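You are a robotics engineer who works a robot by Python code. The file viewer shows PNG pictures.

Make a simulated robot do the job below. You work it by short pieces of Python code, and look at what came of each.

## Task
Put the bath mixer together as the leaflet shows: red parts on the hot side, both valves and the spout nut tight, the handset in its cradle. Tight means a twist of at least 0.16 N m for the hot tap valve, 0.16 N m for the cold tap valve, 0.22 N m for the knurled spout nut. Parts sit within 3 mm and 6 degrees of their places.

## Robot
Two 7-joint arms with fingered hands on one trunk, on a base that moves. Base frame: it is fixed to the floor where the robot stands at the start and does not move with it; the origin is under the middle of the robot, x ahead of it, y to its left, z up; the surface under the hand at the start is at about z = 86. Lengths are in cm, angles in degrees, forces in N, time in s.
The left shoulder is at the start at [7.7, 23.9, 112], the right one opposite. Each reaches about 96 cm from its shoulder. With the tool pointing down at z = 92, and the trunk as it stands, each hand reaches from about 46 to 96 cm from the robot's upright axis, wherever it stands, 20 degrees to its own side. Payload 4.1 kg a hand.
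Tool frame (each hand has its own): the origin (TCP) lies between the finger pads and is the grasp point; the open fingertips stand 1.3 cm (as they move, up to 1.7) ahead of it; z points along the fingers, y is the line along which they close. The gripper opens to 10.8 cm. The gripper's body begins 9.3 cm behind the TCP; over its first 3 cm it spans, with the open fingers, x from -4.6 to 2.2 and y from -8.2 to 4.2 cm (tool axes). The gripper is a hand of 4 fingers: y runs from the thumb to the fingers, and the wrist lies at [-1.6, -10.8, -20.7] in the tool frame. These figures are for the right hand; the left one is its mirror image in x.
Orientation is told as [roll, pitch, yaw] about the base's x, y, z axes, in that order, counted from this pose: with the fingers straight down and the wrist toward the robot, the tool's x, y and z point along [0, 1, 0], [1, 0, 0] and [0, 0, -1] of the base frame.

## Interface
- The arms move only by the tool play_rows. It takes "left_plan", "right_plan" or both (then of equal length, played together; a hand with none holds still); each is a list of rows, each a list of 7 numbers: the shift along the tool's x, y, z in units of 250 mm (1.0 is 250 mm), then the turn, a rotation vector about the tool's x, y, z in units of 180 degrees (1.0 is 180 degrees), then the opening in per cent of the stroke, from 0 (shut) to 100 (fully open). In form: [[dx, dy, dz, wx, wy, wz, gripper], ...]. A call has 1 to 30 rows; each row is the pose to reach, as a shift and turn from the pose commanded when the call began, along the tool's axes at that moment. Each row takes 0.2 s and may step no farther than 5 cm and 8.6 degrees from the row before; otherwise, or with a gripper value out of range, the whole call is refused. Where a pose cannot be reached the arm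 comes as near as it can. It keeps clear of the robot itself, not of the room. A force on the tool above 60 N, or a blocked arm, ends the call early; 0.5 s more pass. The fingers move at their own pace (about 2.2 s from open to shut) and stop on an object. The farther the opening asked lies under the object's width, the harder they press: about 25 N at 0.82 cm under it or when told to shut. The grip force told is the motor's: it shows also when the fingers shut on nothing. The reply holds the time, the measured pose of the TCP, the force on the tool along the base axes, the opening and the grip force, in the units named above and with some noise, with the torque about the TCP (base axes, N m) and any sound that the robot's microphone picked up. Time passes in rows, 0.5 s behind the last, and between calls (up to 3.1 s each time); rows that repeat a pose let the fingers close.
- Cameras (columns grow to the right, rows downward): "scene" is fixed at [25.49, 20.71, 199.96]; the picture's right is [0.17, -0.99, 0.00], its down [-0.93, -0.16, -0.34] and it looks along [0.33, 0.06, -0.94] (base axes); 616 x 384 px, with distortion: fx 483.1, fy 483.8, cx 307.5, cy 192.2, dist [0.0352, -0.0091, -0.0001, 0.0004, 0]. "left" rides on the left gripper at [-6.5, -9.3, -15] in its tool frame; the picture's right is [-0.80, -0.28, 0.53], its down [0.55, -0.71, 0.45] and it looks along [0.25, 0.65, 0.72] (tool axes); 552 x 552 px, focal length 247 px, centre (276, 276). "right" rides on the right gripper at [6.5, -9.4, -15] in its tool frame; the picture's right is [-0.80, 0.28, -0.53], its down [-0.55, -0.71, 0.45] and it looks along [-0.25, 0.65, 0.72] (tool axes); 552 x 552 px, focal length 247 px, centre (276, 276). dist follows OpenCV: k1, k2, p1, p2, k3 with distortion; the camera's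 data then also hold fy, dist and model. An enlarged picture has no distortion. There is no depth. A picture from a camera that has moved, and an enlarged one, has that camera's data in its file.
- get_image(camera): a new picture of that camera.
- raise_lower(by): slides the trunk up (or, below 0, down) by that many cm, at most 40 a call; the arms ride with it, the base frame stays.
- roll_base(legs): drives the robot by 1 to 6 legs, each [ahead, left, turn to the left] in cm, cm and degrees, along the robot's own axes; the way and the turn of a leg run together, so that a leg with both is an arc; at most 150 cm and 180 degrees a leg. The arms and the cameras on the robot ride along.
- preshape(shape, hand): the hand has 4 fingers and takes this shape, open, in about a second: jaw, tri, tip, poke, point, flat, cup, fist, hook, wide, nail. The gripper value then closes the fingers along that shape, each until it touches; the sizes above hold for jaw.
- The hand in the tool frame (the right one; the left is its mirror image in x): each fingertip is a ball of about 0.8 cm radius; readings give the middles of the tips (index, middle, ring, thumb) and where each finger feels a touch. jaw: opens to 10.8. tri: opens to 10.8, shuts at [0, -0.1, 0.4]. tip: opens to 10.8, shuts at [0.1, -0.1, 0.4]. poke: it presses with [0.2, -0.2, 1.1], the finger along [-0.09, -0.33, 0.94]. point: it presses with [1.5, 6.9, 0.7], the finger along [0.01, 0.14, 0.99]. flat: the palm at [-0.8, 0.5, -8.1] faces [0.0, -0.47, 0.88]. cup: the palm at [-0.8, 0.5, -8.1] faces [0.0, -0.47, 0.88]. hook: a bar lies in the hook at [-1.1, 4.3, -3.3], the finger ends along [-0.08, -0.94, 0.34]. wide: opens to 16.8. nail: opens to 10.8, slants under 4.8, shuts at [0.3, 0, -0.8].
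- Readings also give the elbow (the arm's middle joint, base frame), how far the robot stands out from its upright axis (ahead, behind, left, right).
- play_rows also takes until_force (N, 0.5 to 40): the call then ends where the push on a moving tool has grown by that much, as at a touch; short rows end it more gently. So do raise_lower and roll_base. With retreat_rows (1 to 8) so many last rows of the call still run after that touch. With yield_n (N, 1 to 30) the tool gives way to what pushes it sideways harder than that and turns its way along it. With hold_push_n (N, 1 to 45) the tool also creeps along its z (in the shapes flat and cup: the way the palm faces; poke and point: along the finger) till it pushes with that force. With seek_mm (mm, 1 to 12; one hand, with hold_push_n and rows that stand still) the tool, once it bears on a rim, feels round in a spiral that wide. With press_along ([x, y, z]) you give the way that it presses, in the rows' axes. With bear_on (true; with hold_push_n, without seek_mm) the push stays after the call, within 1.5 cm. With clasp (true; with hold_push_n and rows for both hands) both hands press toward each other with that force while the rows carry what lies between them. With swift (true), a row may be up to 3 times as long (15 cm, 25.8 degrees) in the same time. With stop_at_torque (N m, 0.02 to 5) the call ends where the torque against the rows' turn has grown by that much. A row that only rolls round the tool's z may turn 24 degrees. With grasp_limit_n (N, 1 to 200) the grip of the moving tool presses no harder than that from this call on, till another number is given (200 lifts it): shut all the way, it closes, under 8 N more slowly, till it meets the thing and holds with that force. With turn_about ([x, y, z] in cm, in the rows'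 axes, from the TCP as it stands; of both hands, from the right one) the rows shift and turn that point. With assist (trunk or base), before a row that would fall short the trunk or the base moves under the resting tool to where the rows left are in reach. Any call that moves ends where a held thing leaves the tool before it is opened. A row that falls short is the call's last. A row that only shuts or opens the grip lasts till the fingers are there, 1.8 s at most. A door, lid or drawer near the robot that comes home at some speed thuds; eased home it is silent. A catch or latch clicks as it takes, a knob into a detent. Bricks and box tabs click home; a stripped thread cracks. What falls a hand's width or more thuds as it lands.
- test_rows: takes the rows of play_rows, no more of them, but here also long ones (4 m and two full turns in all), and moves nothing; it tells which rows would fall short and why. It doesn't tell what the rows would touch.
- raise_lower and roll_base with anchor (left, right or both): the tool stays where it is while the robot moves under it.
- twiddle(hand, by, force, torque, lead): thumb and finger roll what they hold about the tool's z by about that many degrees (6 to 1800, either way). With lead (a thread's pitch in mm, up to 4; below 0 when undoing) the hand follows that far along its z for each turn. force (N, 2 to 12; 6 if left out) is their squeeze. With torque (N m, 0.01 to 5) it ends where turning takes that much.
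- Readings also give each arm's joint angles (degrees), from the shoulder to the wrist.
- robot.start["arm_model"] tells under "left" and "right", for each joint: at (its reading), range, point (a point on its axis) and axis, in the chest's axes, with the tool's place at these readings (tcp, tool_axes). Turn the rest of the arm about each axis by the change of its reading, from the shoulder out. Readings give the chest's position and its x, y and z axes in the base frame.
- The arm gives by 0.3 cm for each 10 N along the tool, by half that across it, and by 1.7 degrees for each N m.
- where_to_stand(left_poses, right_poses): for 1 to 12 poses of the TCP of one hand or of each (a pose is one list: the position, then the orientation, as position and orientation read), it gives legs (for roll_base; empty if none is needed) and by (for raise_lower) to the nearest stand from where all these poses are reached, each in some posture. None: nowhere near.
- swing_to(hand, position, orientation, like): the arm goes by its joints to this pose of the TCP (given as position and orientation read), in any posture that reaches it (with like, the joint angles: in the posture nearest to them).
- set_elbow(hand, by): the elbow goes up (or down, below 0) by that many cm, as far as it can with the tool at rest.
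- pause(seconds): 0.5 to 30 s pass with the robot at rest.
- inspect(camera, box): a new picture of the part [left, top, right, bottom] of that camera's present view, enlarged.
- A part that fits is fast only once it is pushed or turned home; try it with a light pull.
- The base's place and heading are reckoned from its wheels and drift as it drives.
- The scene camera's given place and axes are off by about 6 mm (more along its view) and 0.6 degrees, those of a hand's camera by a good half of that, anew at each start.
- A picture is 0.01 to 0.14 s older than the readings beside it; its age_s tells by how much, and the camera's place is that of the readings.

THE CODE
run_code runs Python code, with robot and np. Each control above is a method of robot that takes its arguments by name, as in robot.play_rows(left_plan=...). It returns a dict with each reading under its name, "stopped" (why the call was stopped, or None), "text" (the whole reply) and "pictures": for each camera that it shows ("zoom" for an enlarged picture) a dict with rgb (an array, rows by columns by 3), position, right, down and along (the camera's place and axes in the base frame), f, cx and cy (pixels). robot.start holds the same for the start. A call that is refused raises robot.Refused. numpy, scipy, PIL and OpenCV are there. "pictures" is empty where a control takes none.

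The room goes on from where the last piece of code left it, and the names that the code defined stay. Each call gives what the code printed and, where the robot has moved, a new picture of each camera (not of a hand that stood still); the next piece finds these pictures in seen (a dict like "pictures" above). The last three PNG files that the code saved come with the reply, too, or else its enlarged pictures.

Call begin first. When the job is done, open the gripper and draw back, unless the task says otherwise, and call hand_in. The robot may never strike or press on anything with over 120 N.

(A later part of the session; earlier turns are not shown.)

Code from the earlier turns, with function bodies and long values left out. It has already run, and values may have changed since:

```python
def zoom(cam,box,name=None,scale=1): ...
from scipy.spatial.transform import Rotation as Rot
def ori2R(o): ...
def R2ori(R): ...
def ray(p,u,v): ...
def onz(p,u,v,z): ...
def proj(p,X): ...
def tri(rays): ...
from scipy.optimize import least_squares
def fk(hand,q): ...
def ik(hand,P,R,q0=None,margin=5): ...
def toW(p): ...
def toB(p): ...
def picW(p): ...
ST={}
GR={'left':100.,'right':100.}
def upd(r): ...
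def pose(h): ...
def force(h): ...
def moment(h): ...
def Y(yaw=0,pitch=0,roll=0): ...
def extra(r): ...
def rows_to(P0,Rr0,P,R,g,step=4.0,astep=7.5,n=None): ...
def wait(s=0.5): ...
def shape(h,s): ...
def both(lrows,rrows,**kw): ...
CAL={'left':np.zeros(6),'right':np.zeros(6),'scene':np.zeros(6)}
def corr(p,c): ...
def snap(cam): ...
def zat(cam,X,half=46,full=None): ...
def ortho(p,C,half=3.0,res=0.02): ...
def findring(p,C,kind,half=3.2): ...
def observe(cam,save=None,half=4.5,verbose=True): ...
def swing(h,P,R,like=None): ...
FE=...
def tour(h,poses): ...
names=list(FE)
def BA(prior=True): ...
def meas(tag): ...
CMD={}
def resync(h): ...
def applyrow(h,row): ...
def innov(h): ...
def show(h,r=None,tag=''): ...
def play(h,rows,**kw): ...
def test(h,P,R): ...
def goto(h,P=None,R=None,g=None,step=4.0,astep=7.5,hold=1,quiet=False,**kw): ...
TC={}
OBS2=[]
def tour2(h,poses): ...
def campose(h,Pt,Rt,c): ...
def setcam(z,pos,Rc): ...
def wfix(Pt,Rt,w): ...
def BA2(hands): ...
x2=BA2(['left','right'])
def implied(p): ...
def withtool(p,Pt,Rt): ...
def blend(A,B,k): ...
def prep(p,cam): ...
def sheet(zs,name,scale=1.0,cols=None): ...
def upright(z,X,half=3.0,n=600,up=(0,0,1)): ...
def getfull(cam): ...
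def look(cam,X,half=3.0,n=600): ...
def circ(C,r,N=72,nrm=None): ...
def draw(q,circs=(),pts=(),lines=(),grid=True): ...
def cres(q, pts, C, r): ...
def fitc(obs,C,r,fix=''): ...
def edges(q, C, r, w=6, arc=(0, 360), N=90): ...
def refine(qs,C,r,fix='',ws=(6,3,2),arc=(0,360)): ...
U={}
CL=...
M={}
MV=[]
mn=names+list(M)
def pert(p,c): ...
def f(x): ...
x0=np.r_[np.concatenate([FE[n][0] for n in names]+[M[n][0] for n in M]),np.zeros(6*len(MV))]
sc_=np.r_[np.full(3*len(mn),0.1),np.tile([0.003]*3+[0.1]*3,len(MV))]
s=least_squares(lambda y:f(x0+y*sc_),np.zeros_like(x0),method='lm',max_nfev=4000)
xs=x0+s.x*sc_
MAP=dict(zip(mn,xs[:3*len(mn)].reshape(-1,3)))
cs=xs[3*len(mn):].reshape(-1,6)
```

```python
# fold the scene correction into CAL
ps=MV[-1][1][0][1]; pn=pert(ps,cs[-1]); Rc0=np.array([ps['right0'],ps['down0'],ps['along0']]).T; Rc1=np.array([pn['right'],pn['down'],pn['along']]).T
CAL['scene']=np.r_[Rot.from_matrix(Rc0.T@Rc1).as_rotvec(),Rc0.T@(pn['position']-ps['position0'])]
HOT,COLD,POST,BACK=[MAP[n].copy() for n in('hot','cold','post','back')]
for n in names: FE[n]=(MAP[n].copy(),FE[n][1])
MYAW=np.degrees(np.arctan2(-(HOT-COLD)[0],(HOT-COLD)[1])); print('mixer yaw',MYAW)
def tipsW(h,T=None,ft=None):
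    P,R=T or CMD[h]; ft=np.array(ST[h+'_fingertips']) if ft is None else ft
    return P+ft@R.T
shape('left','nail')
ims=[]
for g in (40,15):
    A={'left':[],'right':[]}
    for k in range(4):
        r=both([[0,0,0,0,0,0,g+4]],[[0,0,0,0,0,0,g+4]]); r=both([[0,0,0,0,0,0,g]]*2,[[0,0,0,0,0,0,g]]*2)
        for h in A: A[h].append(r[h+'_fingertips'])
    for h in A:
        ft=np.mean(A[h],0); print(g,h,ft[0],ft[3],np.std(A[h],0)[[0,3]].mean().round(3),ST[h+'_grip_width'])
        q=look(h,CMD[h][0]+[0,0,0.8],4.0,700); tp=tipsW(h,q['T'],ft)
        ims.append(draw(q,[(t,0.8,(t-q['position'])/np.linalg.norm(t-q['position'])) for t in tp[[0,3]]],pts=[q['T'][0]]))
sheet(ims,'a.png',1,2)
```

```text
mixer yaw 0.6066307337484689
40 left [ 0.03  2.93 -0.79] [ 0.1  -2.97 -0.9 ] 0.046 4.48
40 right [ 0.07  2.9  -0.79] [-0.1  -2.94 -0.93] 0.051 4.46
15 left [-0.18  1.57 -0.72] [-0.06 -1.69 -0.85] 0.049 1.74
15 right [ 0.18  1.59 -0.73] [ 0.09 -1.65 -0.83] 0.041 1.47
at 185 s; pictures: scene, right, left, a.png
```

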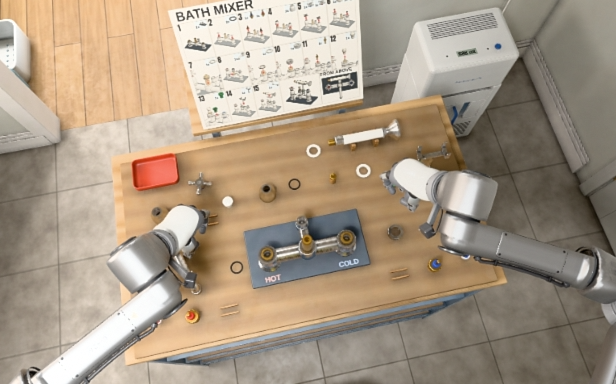

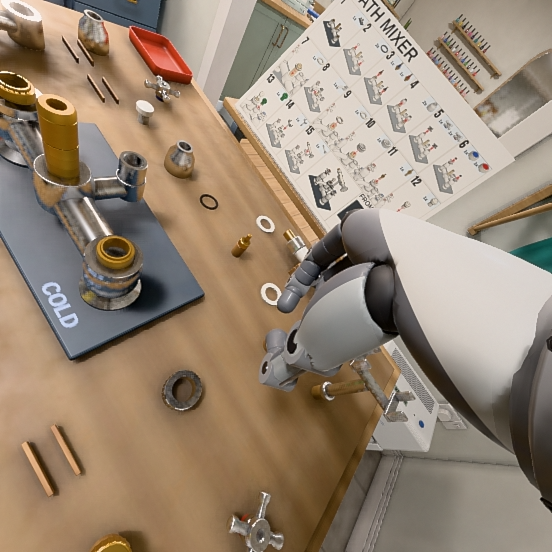

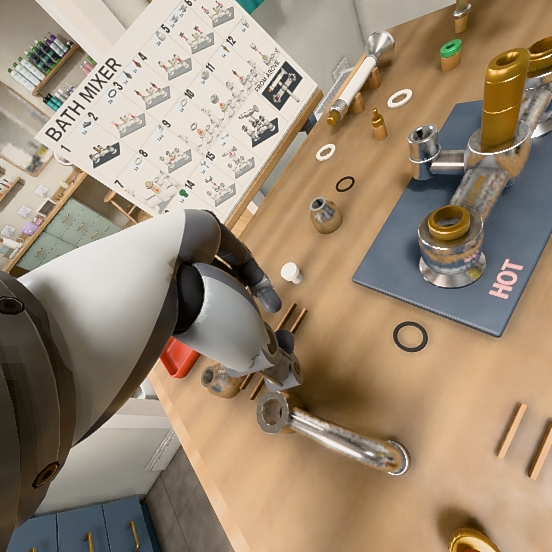

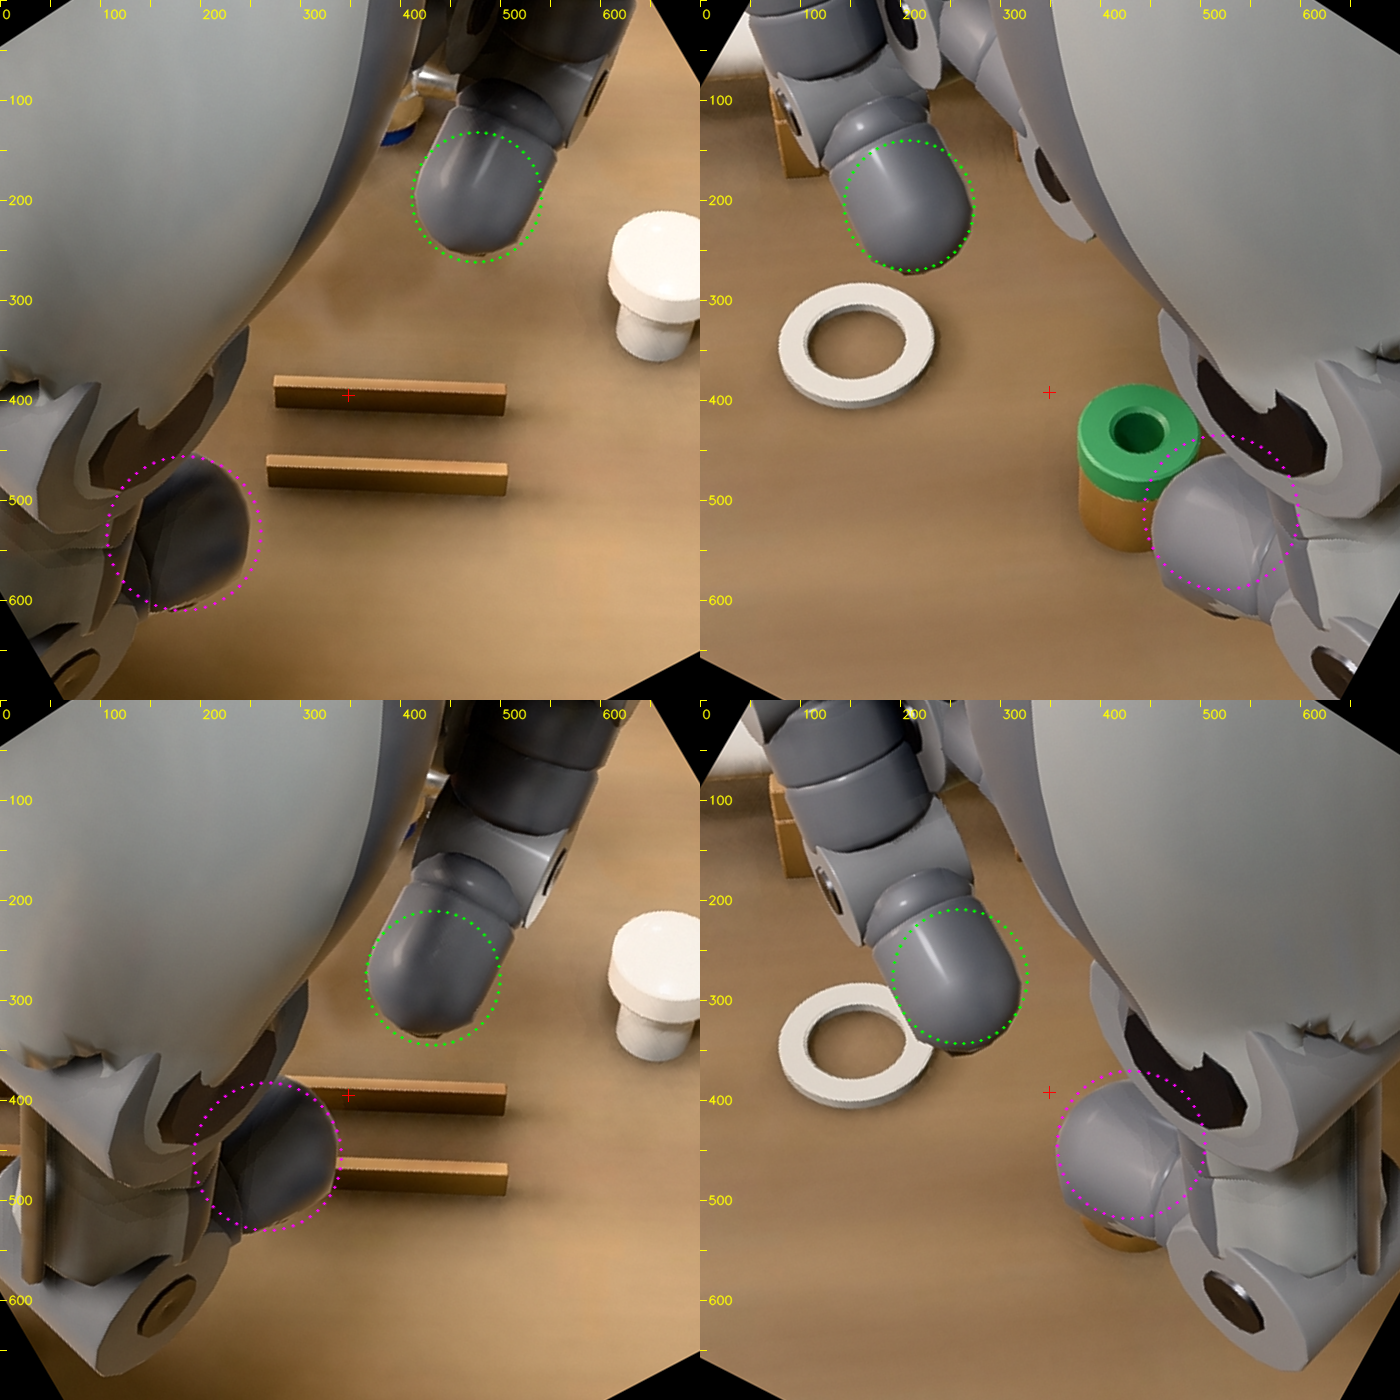

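```python
def trim(h,d):
    t,Rc=TC[h]; al=np.array([0,0,-0.8])-t; L=np.linalg.norm(al); al/=L
    rt=np.cross(al,[0,0,-1]); rt/=np.linalg.norm(rt); dn=np.cross(al,rt)
    F=t+al*40; t2=t+dn*d*40/(40-L); al2=(F-t2)/np.linalg.norm(F-t2)
    TC[h]=(t2,Rot.align_vectors([al2],[al])[0].as_matrix()@Rc)
trim('left',0.085); trim('right',-0.085); print(TC['left'][0],TC['right'][0])
ZT=87.1
goto('left',[-5,42,118],Y(-10),g=60,quiet=True); goto('right',[-5,-40,118],Y(10),g=60,quiet=True)
scW=snap('scene')
PARTS=dict(vred=(192,316,89.5),vblue=(434,264,89.5),shr1=(159,213,90.5),shr2=(267,190,90.5),crossB=(199,182,90),crossR=(454,223,90),capR=(157,320,88),capB=(465,255,88),spout=(172,248,91),spouttip=(196,289,88),nut=(395,232,88.5),pin=(333,176,90),knob=(228,201,89.5),green=(392,181,89.5),cradle=(426,168,89),handset=(365,135,90))
PP={n:onz(scW,*v) for n,v in PARTS.items()}
for n in PP: print(n,PP[n])
goto('left',[-6,36,104],Y(-5),hold=3); goto('right',[-4,-30,104],Y(5),hold=3); wait()
V={}
for n in('vred','capR','spout','spouttip'): V['left',n]=look('left',PP[n],3.5,500)
for n in('vblue','capB','crossR','nut'): V['right',n]=look('right',PP[n],3.5,500)
sheet([draw(v) for v in V.values()],'a.png',0.9,4)
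```

```text
[ -6.2   -9.4  -15.13] [  6.77  -9.54 -14.86]
vred [-8.55 29.33 89.5 ]
vblue [ -7.83 -26.66  89.5 ]
shr1 [16.64 34.21 90.5 ]
shr2 [17.33  8.02 90.5 ]
crossB [22.89 24.04 90.  ]
crossR [  0.58 -33.89  90.  ]
capR [-7.62 37.46 88.  ]
capB [ -6.93 -34.76  88.  ]
spout [ 7.35 31.88 91.  ]
spouttip [-2.49 28.11 88.  ]
nut [  1.52 -20.09  88.5 ]
pin [17.94 -8.5  90.  ]
knob [16.78 17.8  89.5 ]
green [ 13.97 -22.47  89.5 ]
cradle [ 15.85 -31.72  89.  ]
handset [ 27.31 -18.83  90.  ]
 L cmd [ -6.  36. 104.] [ 0.  0. -5.] rd-cmd [-0.14 -0.01 -0.02] [ 0.1 -0.  -0.1] F [-0.6  0.2 -0.7] M [-0.04  0.03 -0.02] w 6.44 gf 0.0 t 192.4 >> left_mean force: [-0.03, 0.03, -0.04]
 R cmd [ -4. -30. 104.] [0. 0. 5.] rd-cmd [-0.01  0.02  0.08] [0.1 0.  0.1] F [-0.6  0.6 -1.1] M [-0.03 -0.04  0.  ] w 6.46 gf 0.2 t 194.1 >> right_mean force: [0.1, 0.13, -0.3]
at 195 s; pictures: scene, right, left, a.png
```

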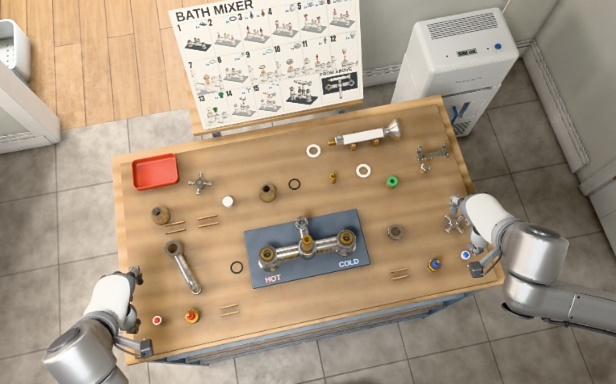

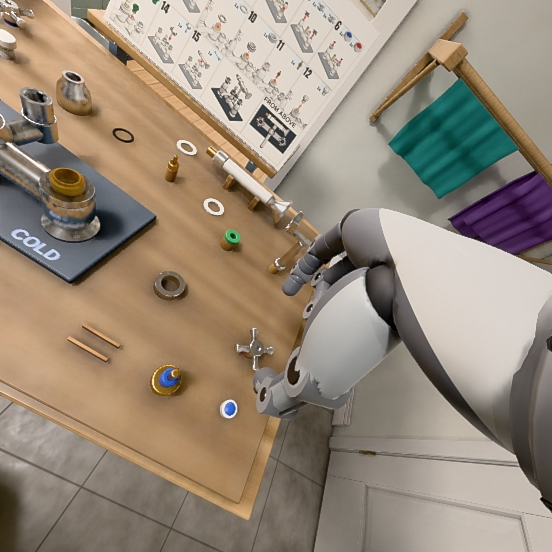

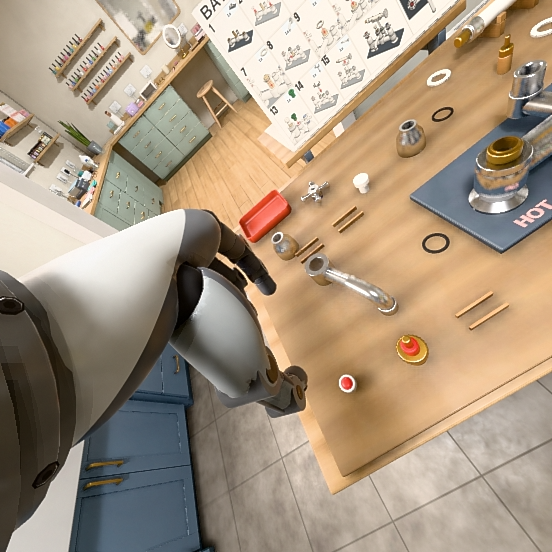

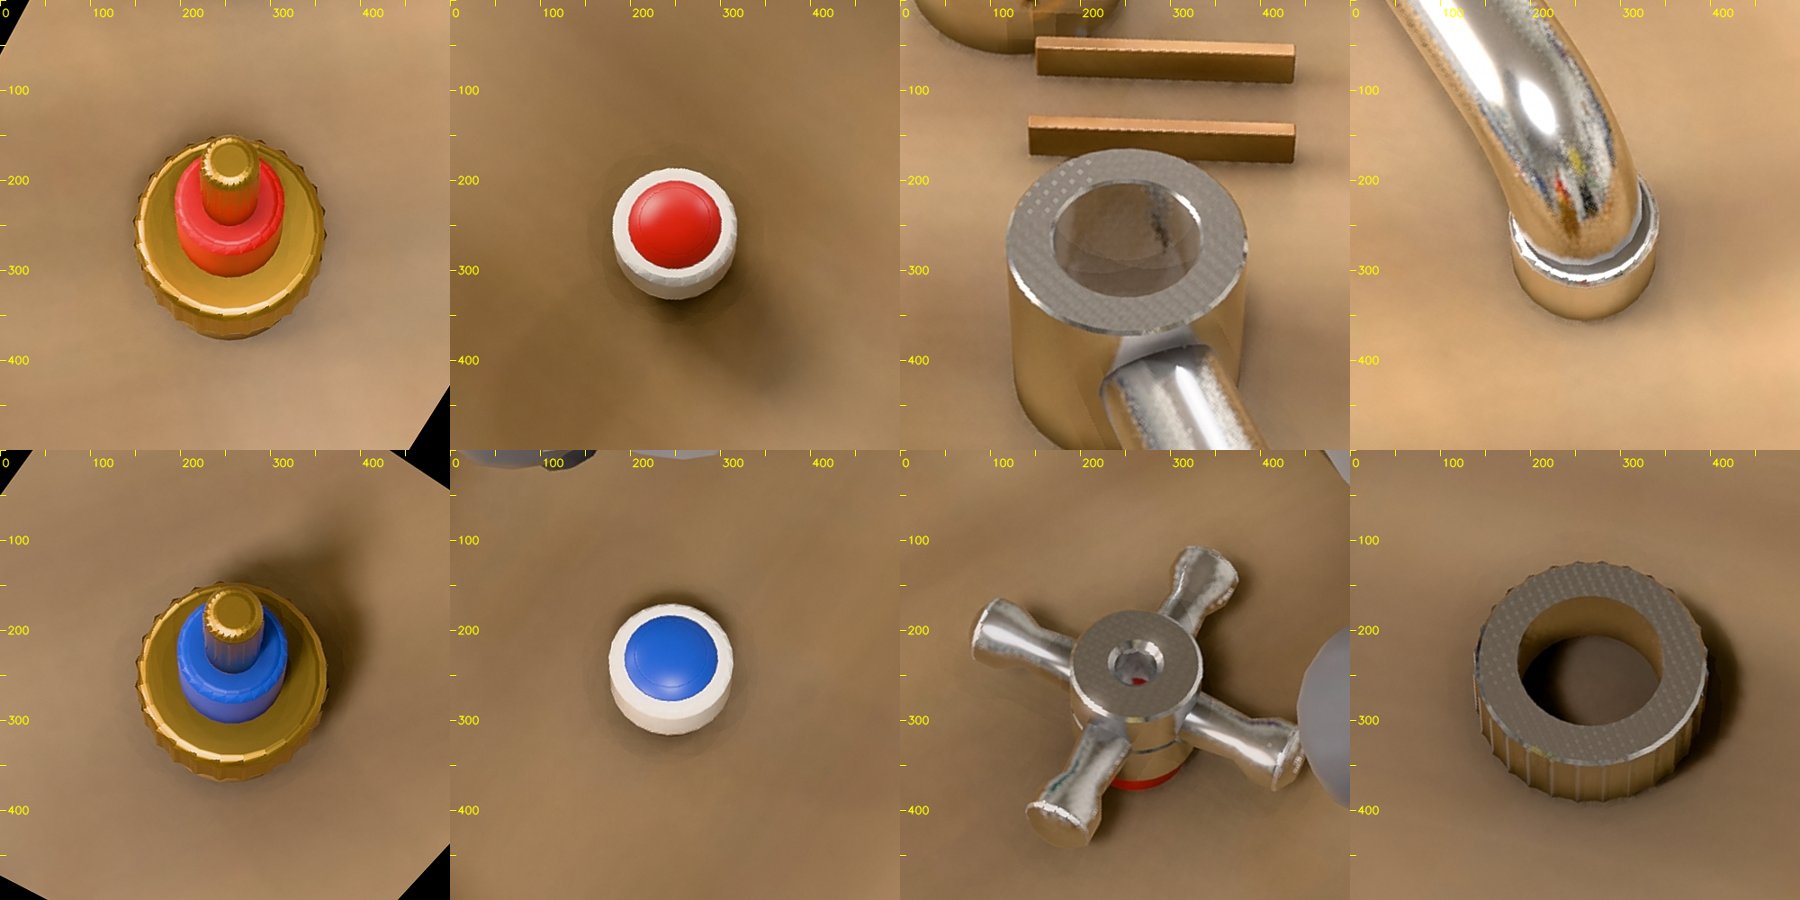

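```python
OB={}
def cyl(n,X,r,top): OB[n]=[(np.array(X[:2],float),r,top)]
def bar(n,A,B,r,top): OB[n]=[(np.array(A[:2])*(1-t)+np.array(B[:2])*t,r,top) for t in np.linspace(0,1,9)]
cyl('hot',HOT,2.2,95.9);cyl('cold',COLD,2.2,95.9);cyl('post',POST,1.1,100.8);cyl('back',BACK,1.35,95.7);bar('body',HOT,COLD,2.0,94.8)
cyl('vred',PP['vred'],1.7,94);cyl('vblue',PP['vblue'],1.7,94);cyl('shr1',PP['shr1'],2.1,92);cyl('shr2',PP['shr2'],2.1,92)
cyl('crossB',PP['crossB'],2.8,91);cyl('crossR',PP['crossR'],2.8,91);cyl('capR',PP['capR'],1,89);cyl('capB',PP['capB'],1,89)
bar('spout',PP['spout'],PP['spouttip'],1.9,92);cyl('nut',PP['nut'],1.9,88.7);cyl('pin',PP['pin'],0.8,91.5);cyl('knob',PP['knob'],1.2,90);cyl('green',PP['green'],1.2,90)
bar('cradle',PP['cradle']+[0,3.5,0],PP['cradle']+[0,-3.5,0],2.0,99.5);bar('handset',[27.3,-10,0],[27.3,-27,0],2.0,93)
def handpts(h,g):
    yt=0.8+g*0.054; S=[]
    def seg(A,B,r,n=4,tag=''):
        for t in np.linspace(0,1,n): S.append((np.array(A)*(1-t)+np.array(B)*t,r,tag))
    zt=-0.8 if ST[h+'_shape']=='nail' and g<50 else 0.35
    J=[0.5,max(3.3,min(yt+1.8,5.9)),-4]; seg([0.1,yt,zt],J,0.9,5,'index'); seg(J,[0.9,3.2,-9],1.1,4,'index2')
    J=[-0.2,-max(3.6,min(yt+1.8,5.9)),-2.8]; seg([0,-yt,zt],J,0.95,4,'thumb'); seg(J,[-0.8,-5,-8],1.6,4,'thumb2')
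    if ST[h+'_shape'] in('tip','nail'):
        seg([-1,-0.4,-4.9],[-1,3.3,-4.5],1.0,4,'mid'); seg([-2.7,-0.8,-5.4],[-2.9,3.2,-5],1.0,4,'ring')
    else:
        for xx in(-1,-2.8): seg([xx,yt,0.3],[xx,max(3.3,min(yt+1.8,6.5)),-4],0.9,5,'fing'); seg([xx,max(3.3,min(yt+1.8,6.5)),-4],[xx,3.2,-9],1.1,4,'fing2')
    for xx in(-2.8,0.2): seg([xx,-5.5,-10.5],[xx,1.8,-10.5],2.4,4,'palm')
    S.append((np.array([6.5,-9.4,-15.5]),3.0,'cam')); S.append((np.array([-1.3,-6.5,-15.5]),5,'wrist1')); S.append((np.array([-1.6,-10.8,-20.7]),6,'wrist'))
    X=np.array([s[0] for s in S],float)
    if h=='left': X[:,0]*=-1
    return X,np.array([s[1] for s in S]),[s[2] for s in S]
def clear(h,P,R,g=None,ignore=()):
    X,r,tag=handpts(h,GR[h] if g is None else g); Xw=np.array(P)+X@R.T; out=[]
    for n,L in OB.items():
        if n in ignore: continue
        best=(99,'')
        for c,rad,top in L:
            dh=np.maximum(np.linalg.norm(Xw[:,:2]-c,axis=1)-rad,0); dv=np.maximum(Xw[:,2]-top,0)
            d=np.hypot(dh,dv)-r; i=np.argmin(d)
            if d[i]<best[0]: best=(round(float(d[i]),2),tag[i])
        out.append((best[0],n,best[1]))
    return sorted(out)[:3]
def pathclear(h,P,R,g=None,ignore=()):
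    P0,Rr0=CMD[h]; out=[]
    for t in np.linspace(0,1,15):
        T=blend((P0,Rr0),(np.array(P,float),R),t); out.append(clear(h,*T,g,ignore)[0])
    return min(out)
def go(h,P=None,R=None,g=None,ignore=(),margin=0.5,**kw):
    P=CMD[h][0].copy() if P is None else np.array(P,float); R=CMD[h][1].copy() if R is None else R
    c=pathclear(h,P,R,g,ignore)
    if c[0]<margin: raise RuntimeError(f'clearance {c}')
    t=test(h,P,R)
    if 'every row' not in t: raise RuntimeError(t.split('\n')[0])
    return goto(h,P,R,g,**kw)
R1=MAP['ring1']
for yw in(0,-20,-40):
    print(yw,clear('left',[R1[0],R1[1],ZT],Y(yw),38),clear('left',HOT+[0,0,-0.3],Y(yw),38,ignore=('hot',)),test('left',[R1[0],R1[1],ZT],Y(yw)).split('\n')[0],test('left',HOT+[0,0,4],Y(yw)).split('\n')[0])
go('left',[R1[0],R1[1],100],Y(-15),g=38)
go('left',[R1[0],R1[1],ZT+2.0],hold=3)
go('right',[2,-14,108],Y(55),hold=3); wait()
q=look('left',R1+[0,0,0.8],3.5,700); tp=tipsW('left',q['T'])
q2=look('right',R1+[0,0,11],15,900); X,rr,tg=handpts('left',38); Xw=CMD['left'][0]+X@CMD['left'][1].T
sheet([draw(q,[(R1+[0,0,.1],1.5)],pts=[q['T'][0]]),draw(q2,[(x_,r_,(x_-q2['position'])/np.linalg.norm(x_-q2['position'])) for x_,r_ in zip(Xw,rr)])],'a.png')
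```

```text
0 [(3.41, 'hot', 'palm'), (4.0, 'body', 'palm'), (4.65, 'spout', 'ring')] [(0.81, 'body', 'thumb'), (6.96, 'post', 'palm'), (7.0, 'back', 'index')] every row is in reach every row is in reach
-20 [(3.08, 'hot', 'palm'), (3.69, 'body', 'palm'), (4.18, 'spout', 'palm')] [(0.81, 'body', 'thumb'), (5.69, 'post', 'index2'), (5.82, 'back', 'index2')] every row is in reach every row is in reach
-40 [(2.35, 'hot', 'index2'), (2.55, 'body', 'index2'), (2.91, 'spout', 'thumb2')] [(0.64, 'body', 'index'), (4.26, 'post', 'index2'), (5.08, 'back', 'index2')] every row is in reach every row is in reach
 L cmd [  0.84  18.31 100.  ] [  0.   0. -15.] rd-cmd [-0.21  0.1  -0.06] [ 0.1 -0.1  0. ] F [-0.2 -0.6  0.3] M [0.01 0.04 0.  ] w 4.14 gf 0.0 t 196.3 
 L cmd [ 0.84 18.31 89.1 ] [  0.   0. -15.] rd-cmd [ 0.04 -0.03 -0.08] [-0.  -0.1 -0. ] F [-0.1  0.   0.1] M [-0.01  0.    0.  ] w 4.12 gf 0.1 t 197.5 >> left_mean force: [0.39, 0.18, -0.31]
 R cmd [  2. -14. 108.] [ 0.  0. 55.] rd-cmd [-0.02 -0.04  0.  ] [ 0. -0.  0.] F [-0.1 -0.6  0.2] M [ 0.01  0.04 -0.01] w 6.46 gf 0.0 t 199.6 >> right_mean force: [0.3, -0.05, 0.13]
at 200 s; pictures: scene, right, left, a.png
```

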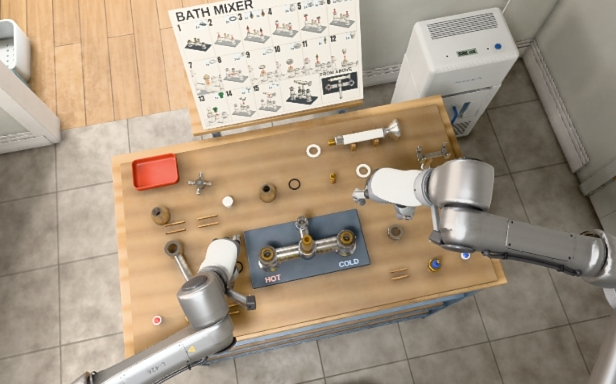

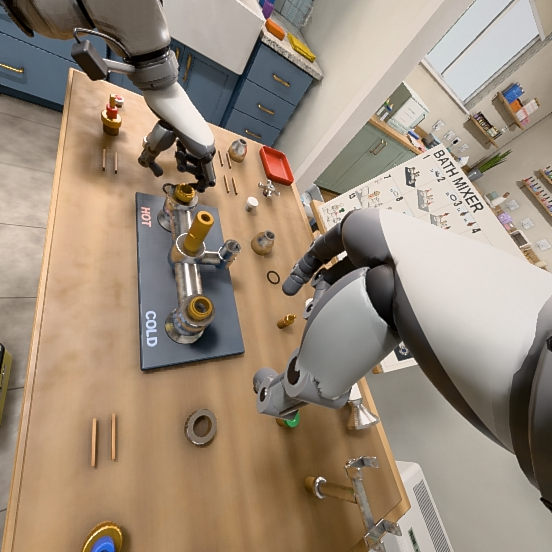

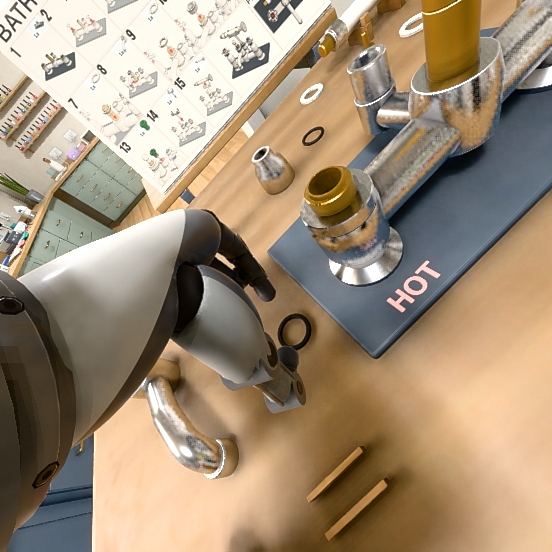

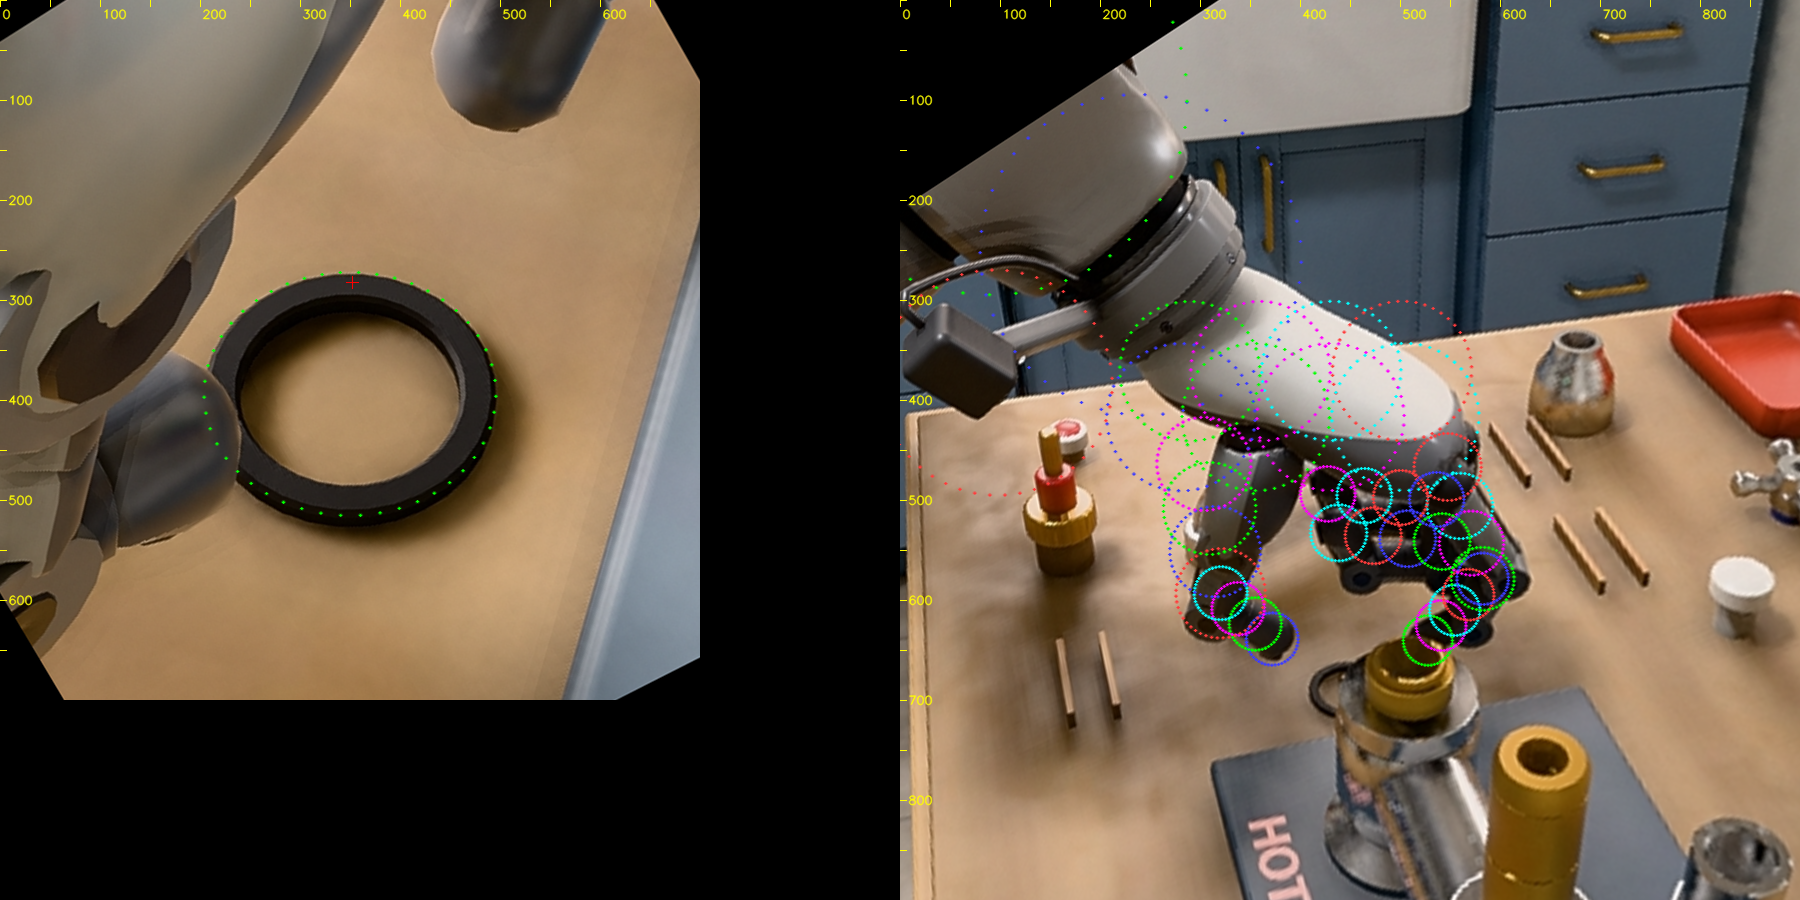

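```python
q2=look('right',R1+[0,0,5],6,800)
def sync_z(h,C0):
    # after a push along z: keep the tracked x, y and orientation, take z from the reading
    P,R=pose(h); CMD[h]=[np.array([C0[0][0],C0[0][1],P[2]]),C0[1].copy()]
def push(h,n,g=None,rows=4,**kw):
    C0=[a.copy() for a in CMD[h]]; g=GR[h] if g is None else g
    r=play(h,[[0,0,0,0,0,0,g]]*rows,hold_push_n=n,**kw); sync_z(h,C0); show(h,r,'push'); return r
def up(h,dz,step=0.8,**kw): return goto(h,CMD[h][0]+[0,0,dz],step=step,**kw)
goto('left',[R1[0],R1[1],ZT+0.4],step=1.0,hold=2)
r=push('left',3,rows=8)
qa=look('left',R1,3.5,700)
sheet([draw(q2),draw(qa,[(R1+[0,0,.1],1.5)],pts=[qa['T'][0]])],'a.png')
print(ST['left_fingertips'])
```

```text
L cmd [ 0.84 18.31 87.5 ] [  0.   0. -15.] rd-cmd [-0.01  0.06 -0.02] [-0.  -0.1 -0. ] F [-0.3 -0.4  0.2] M [ 0.05  0.02 -0.02] w 4.12 gf 0.0 t 201.0 >> left_mean force: [0.13, 0.17, 0.17]
push L cmd [ 0.84 18.31 87.29] [  0.   0. -15.] rd-cmd [ 0.02 -0.01  0.  ] [-0.1 -0.2  0.1] F [ 1.1 -1.2  2.9] M [-0.03 -0.1  -0.03] w 4.18 gf 0.0 t 203.0 >> left_mean force: [0.62, 0.0, 2.31] | left_touch: [[-0.36, 2.6, 0.11], -, -, -]
[[-0.08, 2.79, -0.77], [0.88, -0.44, -5.07], [2.65, -0.66, -6.02], [0.16, -2.93, -0.88]]
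at 203 s; pictures: scene, left, a.png
```

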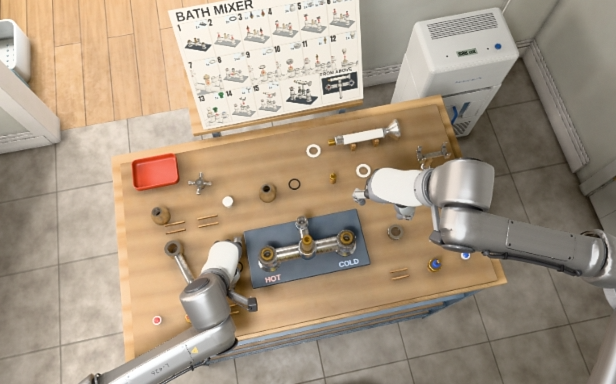

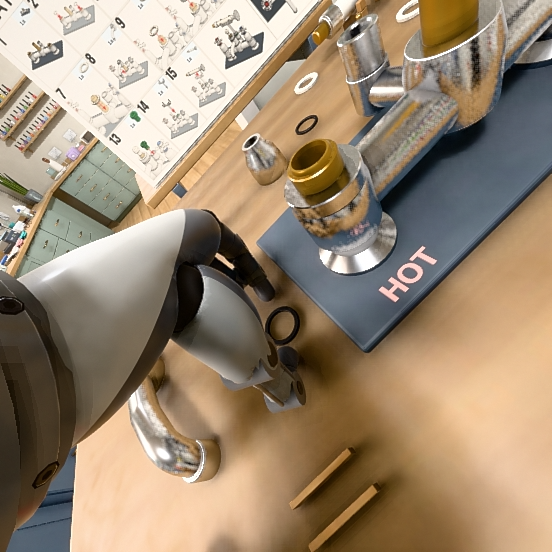

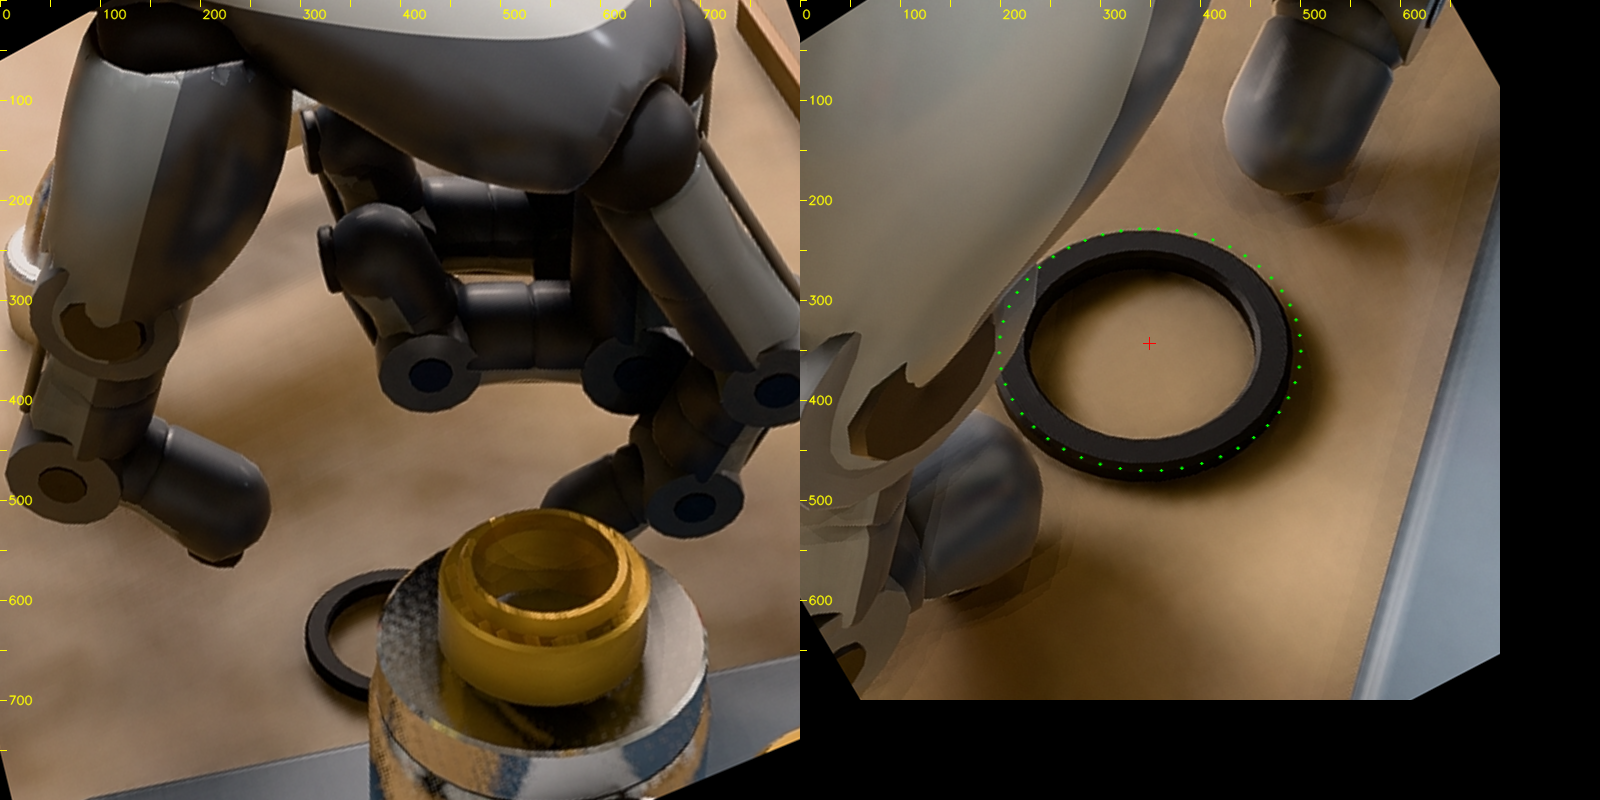

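```python
r=push('left',3,g=0,rows=8,grasp_limit_n=5)
print(ST['left_fingertips'])
qa=look('left',R1,3.5,700)
r=up('left',2.4,hold=2)
print(ST['left_fingertips'])
qb=look('left',R1+[0,0,2.4],3.5,700); q2=look('right',R1+[0,0,2.8],3.5,700)
sheet([draw(qa,[(R1+[0,0,.1],1.5)],pts=[qa['T'][0]]),draw(qb,pts=[qb['T'][0]]),draw(q2)],'a.png',0.85)
```

```text
push L cmd [ 0.84 18.31 87.31] [  0.   0. -15.] rd-cmd [0.02 0.04 0.  ] [-0.  -0.1  0.1] F [0.2 0.7 3.1] M [-0.03 -0.04  0.04] w 2.17 gf 4.8 t 205.6 >> left_mean force: [0.14, 0.11, 2.9] | left_touch: [[-0.32, 1.57, -0.09], -, -, [0.04, -1.46, -0.09]]
[[-0.15, 1.76, -0.72], [0.86, -0.29, -6.18], [2.7, -0.49, -7.0], [0.03, -2.02, -0.91]]
 L cmd [ 0.84 18.31 89.71] [  0.   0. -15.] rd-cmd [-0.03 -0.09 -0.14] [ 0.1 -0.  -0. ] F [-0.5  0.5 -0.4] M [ 0.01 -0.    0.02] w 2.09 gf 2.9 t 206.9 >> left_mean force: [0.01, 0.07, -0.09] | left_touch: [[-0.35, 1.61, -0.01], -, -, [0.06, -1.46, -0.09]]
[[-0.2, 2.02, -0.65], [0.95, -0.38, -5.91], [2.7, -0.61, -6.65], [0.08, -1.93, -0.92]]
at 207 s; pictures: scene, left, a.png
```

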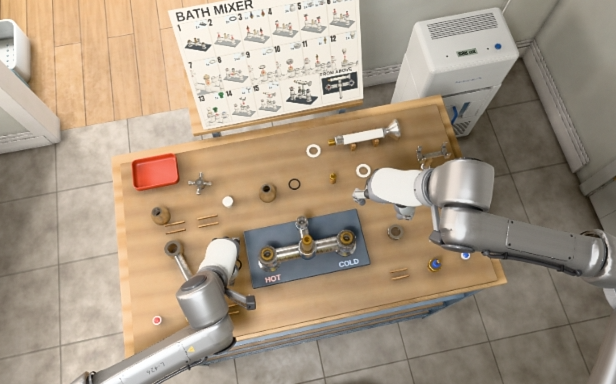

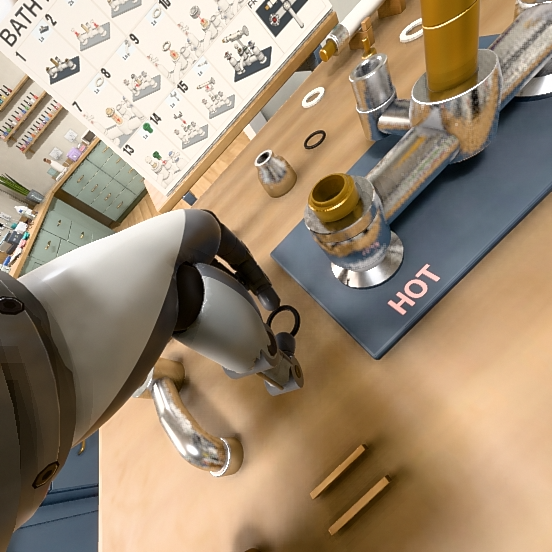

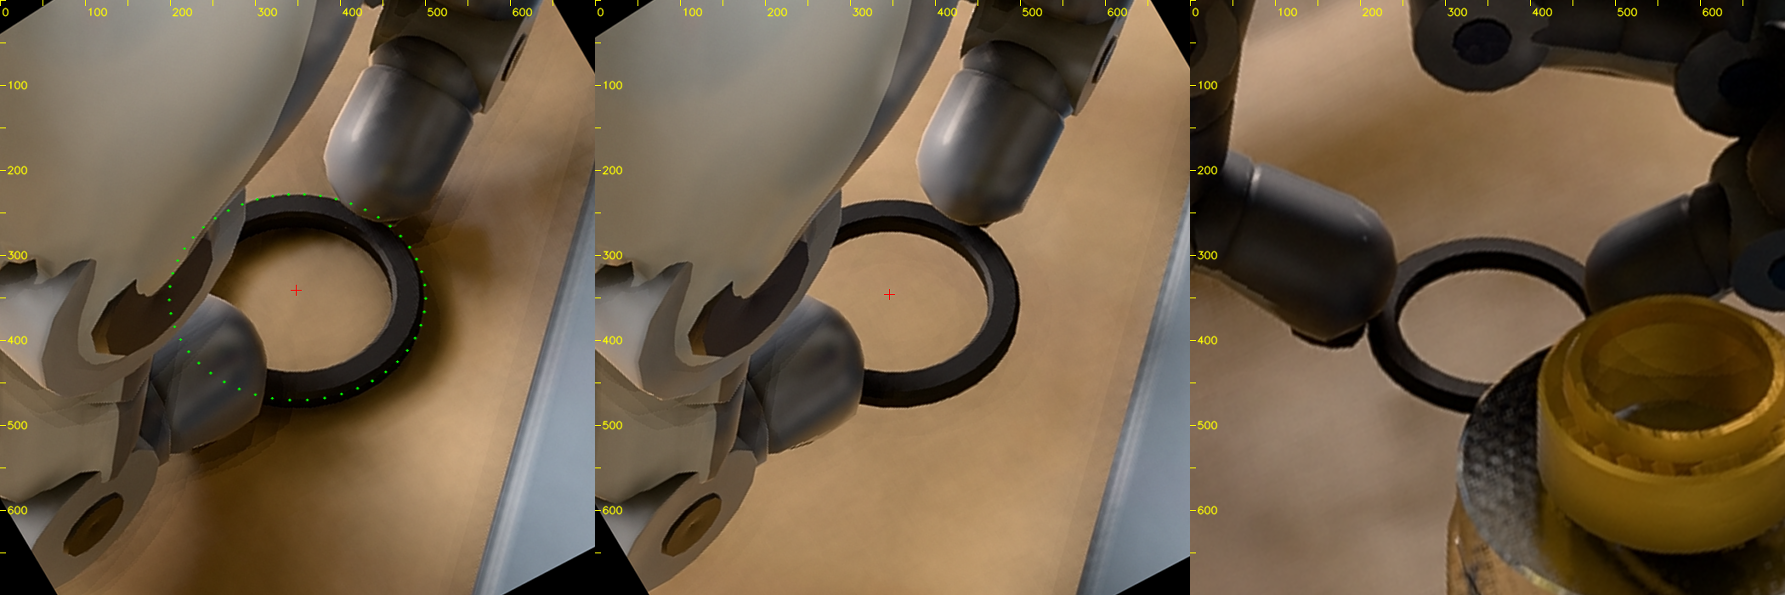

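```python
def shifted(q,d):
    p=dict(q); p['position']=q['position']+d; return p
def anchor(q,C,r,ws=(14,6,3,2),arc=(0,360),verbose=True):
    C2,_,e=refine([q],np.array(C,float),r,fix='zr',ws=ws,arc=arc)
    if verbose: print('  anchor',q['cam'],'seen-map',(C2-C)[:2].round(3).tolist(),'res',round(e,4))
    return shifted(q,np.array(C)-C2)
# profile of the seat from the earlier pictures
qa=anchor(U['left','hot'],HOT,0.917); qc=anchor(U['right','cold'],COLD,0.917)
for nm,pts in dict(plat=[(29,310),(441,310),(234,478)],brassfoot=[(234,407),(106,305),(364,305)],shoulder=[(234,346),(101,250),(368,250)],stepfoot=[(234,332),(125,240),(344,240)]).items():
    C,r,e=fitc([(qa,pts)],HOT-[0,0,.5],1.4,fix='xy'); print(nm,round(C[2]-HOT[2],3),round(r,3),round(e,3))
up('left',98.0-CMD['left'][0][2],step=1.2)
go('left',[HOT[0],HOT[1],97.6],Y(-25),step=1.5,astep=4,hold=2,ignore=('hot','body'))
go('right',[5,-12,106],Y(55),hold=3); wait()
qs=[look(h,HOT+[0,0,0.7],3.0,700) for h in('left','right')]
sheet([draw(q,[(HOT,0.917),(CMD['left'][0]+[0,0,.1],1.5)]) for q in qs],'a.png')
```

```text
anchor left seen-map [0.098, -0.071] res 0.0086
  anchor right seen-map [0.021, -0.002] res 0.0087
plat -1.435 2.124 0.032
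brassfoot -1.39 1.33 0.037
shoulder -0.316 1.342 0.03
stepfoot -0.447 1.087 0.047
 L cmd [ 0.84 18.31 98.  ] [  0.   0. -15.] rd-cmd [-0.04  0.01 -0.16] [ 0.1 -0.  -0. ] F [-0.3  1.  -0.3] M [-0.02 -0.02  0.01] w 2.09 gf 3.0 t 208.7 >> left_touch: [[-0.29, 1.63, 0.07], -, -, [-0.05, -1.37, -0.13]]
 L cmd [ 0.52 10.36 97.6 ] [  0.   0. -25.] rd-cmd [-0.02 -0.02 -0.17] [-0.  -0.1  0.2] F [-1.1 -0.2 -0.1] M [-0.01 -0.03 -0.02] w 2.09 gf 3.5 t 210.7 >> left_mean force: [-0.14, -0.05, -0.01] | left_touch: [[-0.23, 1.64, -0.02], -, -, [-0.01, -1.35, -0.08]]
 R cmd [  5. -12. 106.] [ 0.  0. 55.] rd-cmd [-0.06  0.03 -0.14] [ 0.  -0.  -0.1] F [-0.3 -0.5 -0.5] M [0.01 0.04 0.01] w 6.46 gf 0.1 t 211.9 >> left_touch: [[-0.31, 1.6, 0.05], -, -, [-0.06, -1.36, -0.14]] | right_mean force: [0.29, 0.19, -0.16]
at 212 s; pictures: scene, right, left, a.png
```

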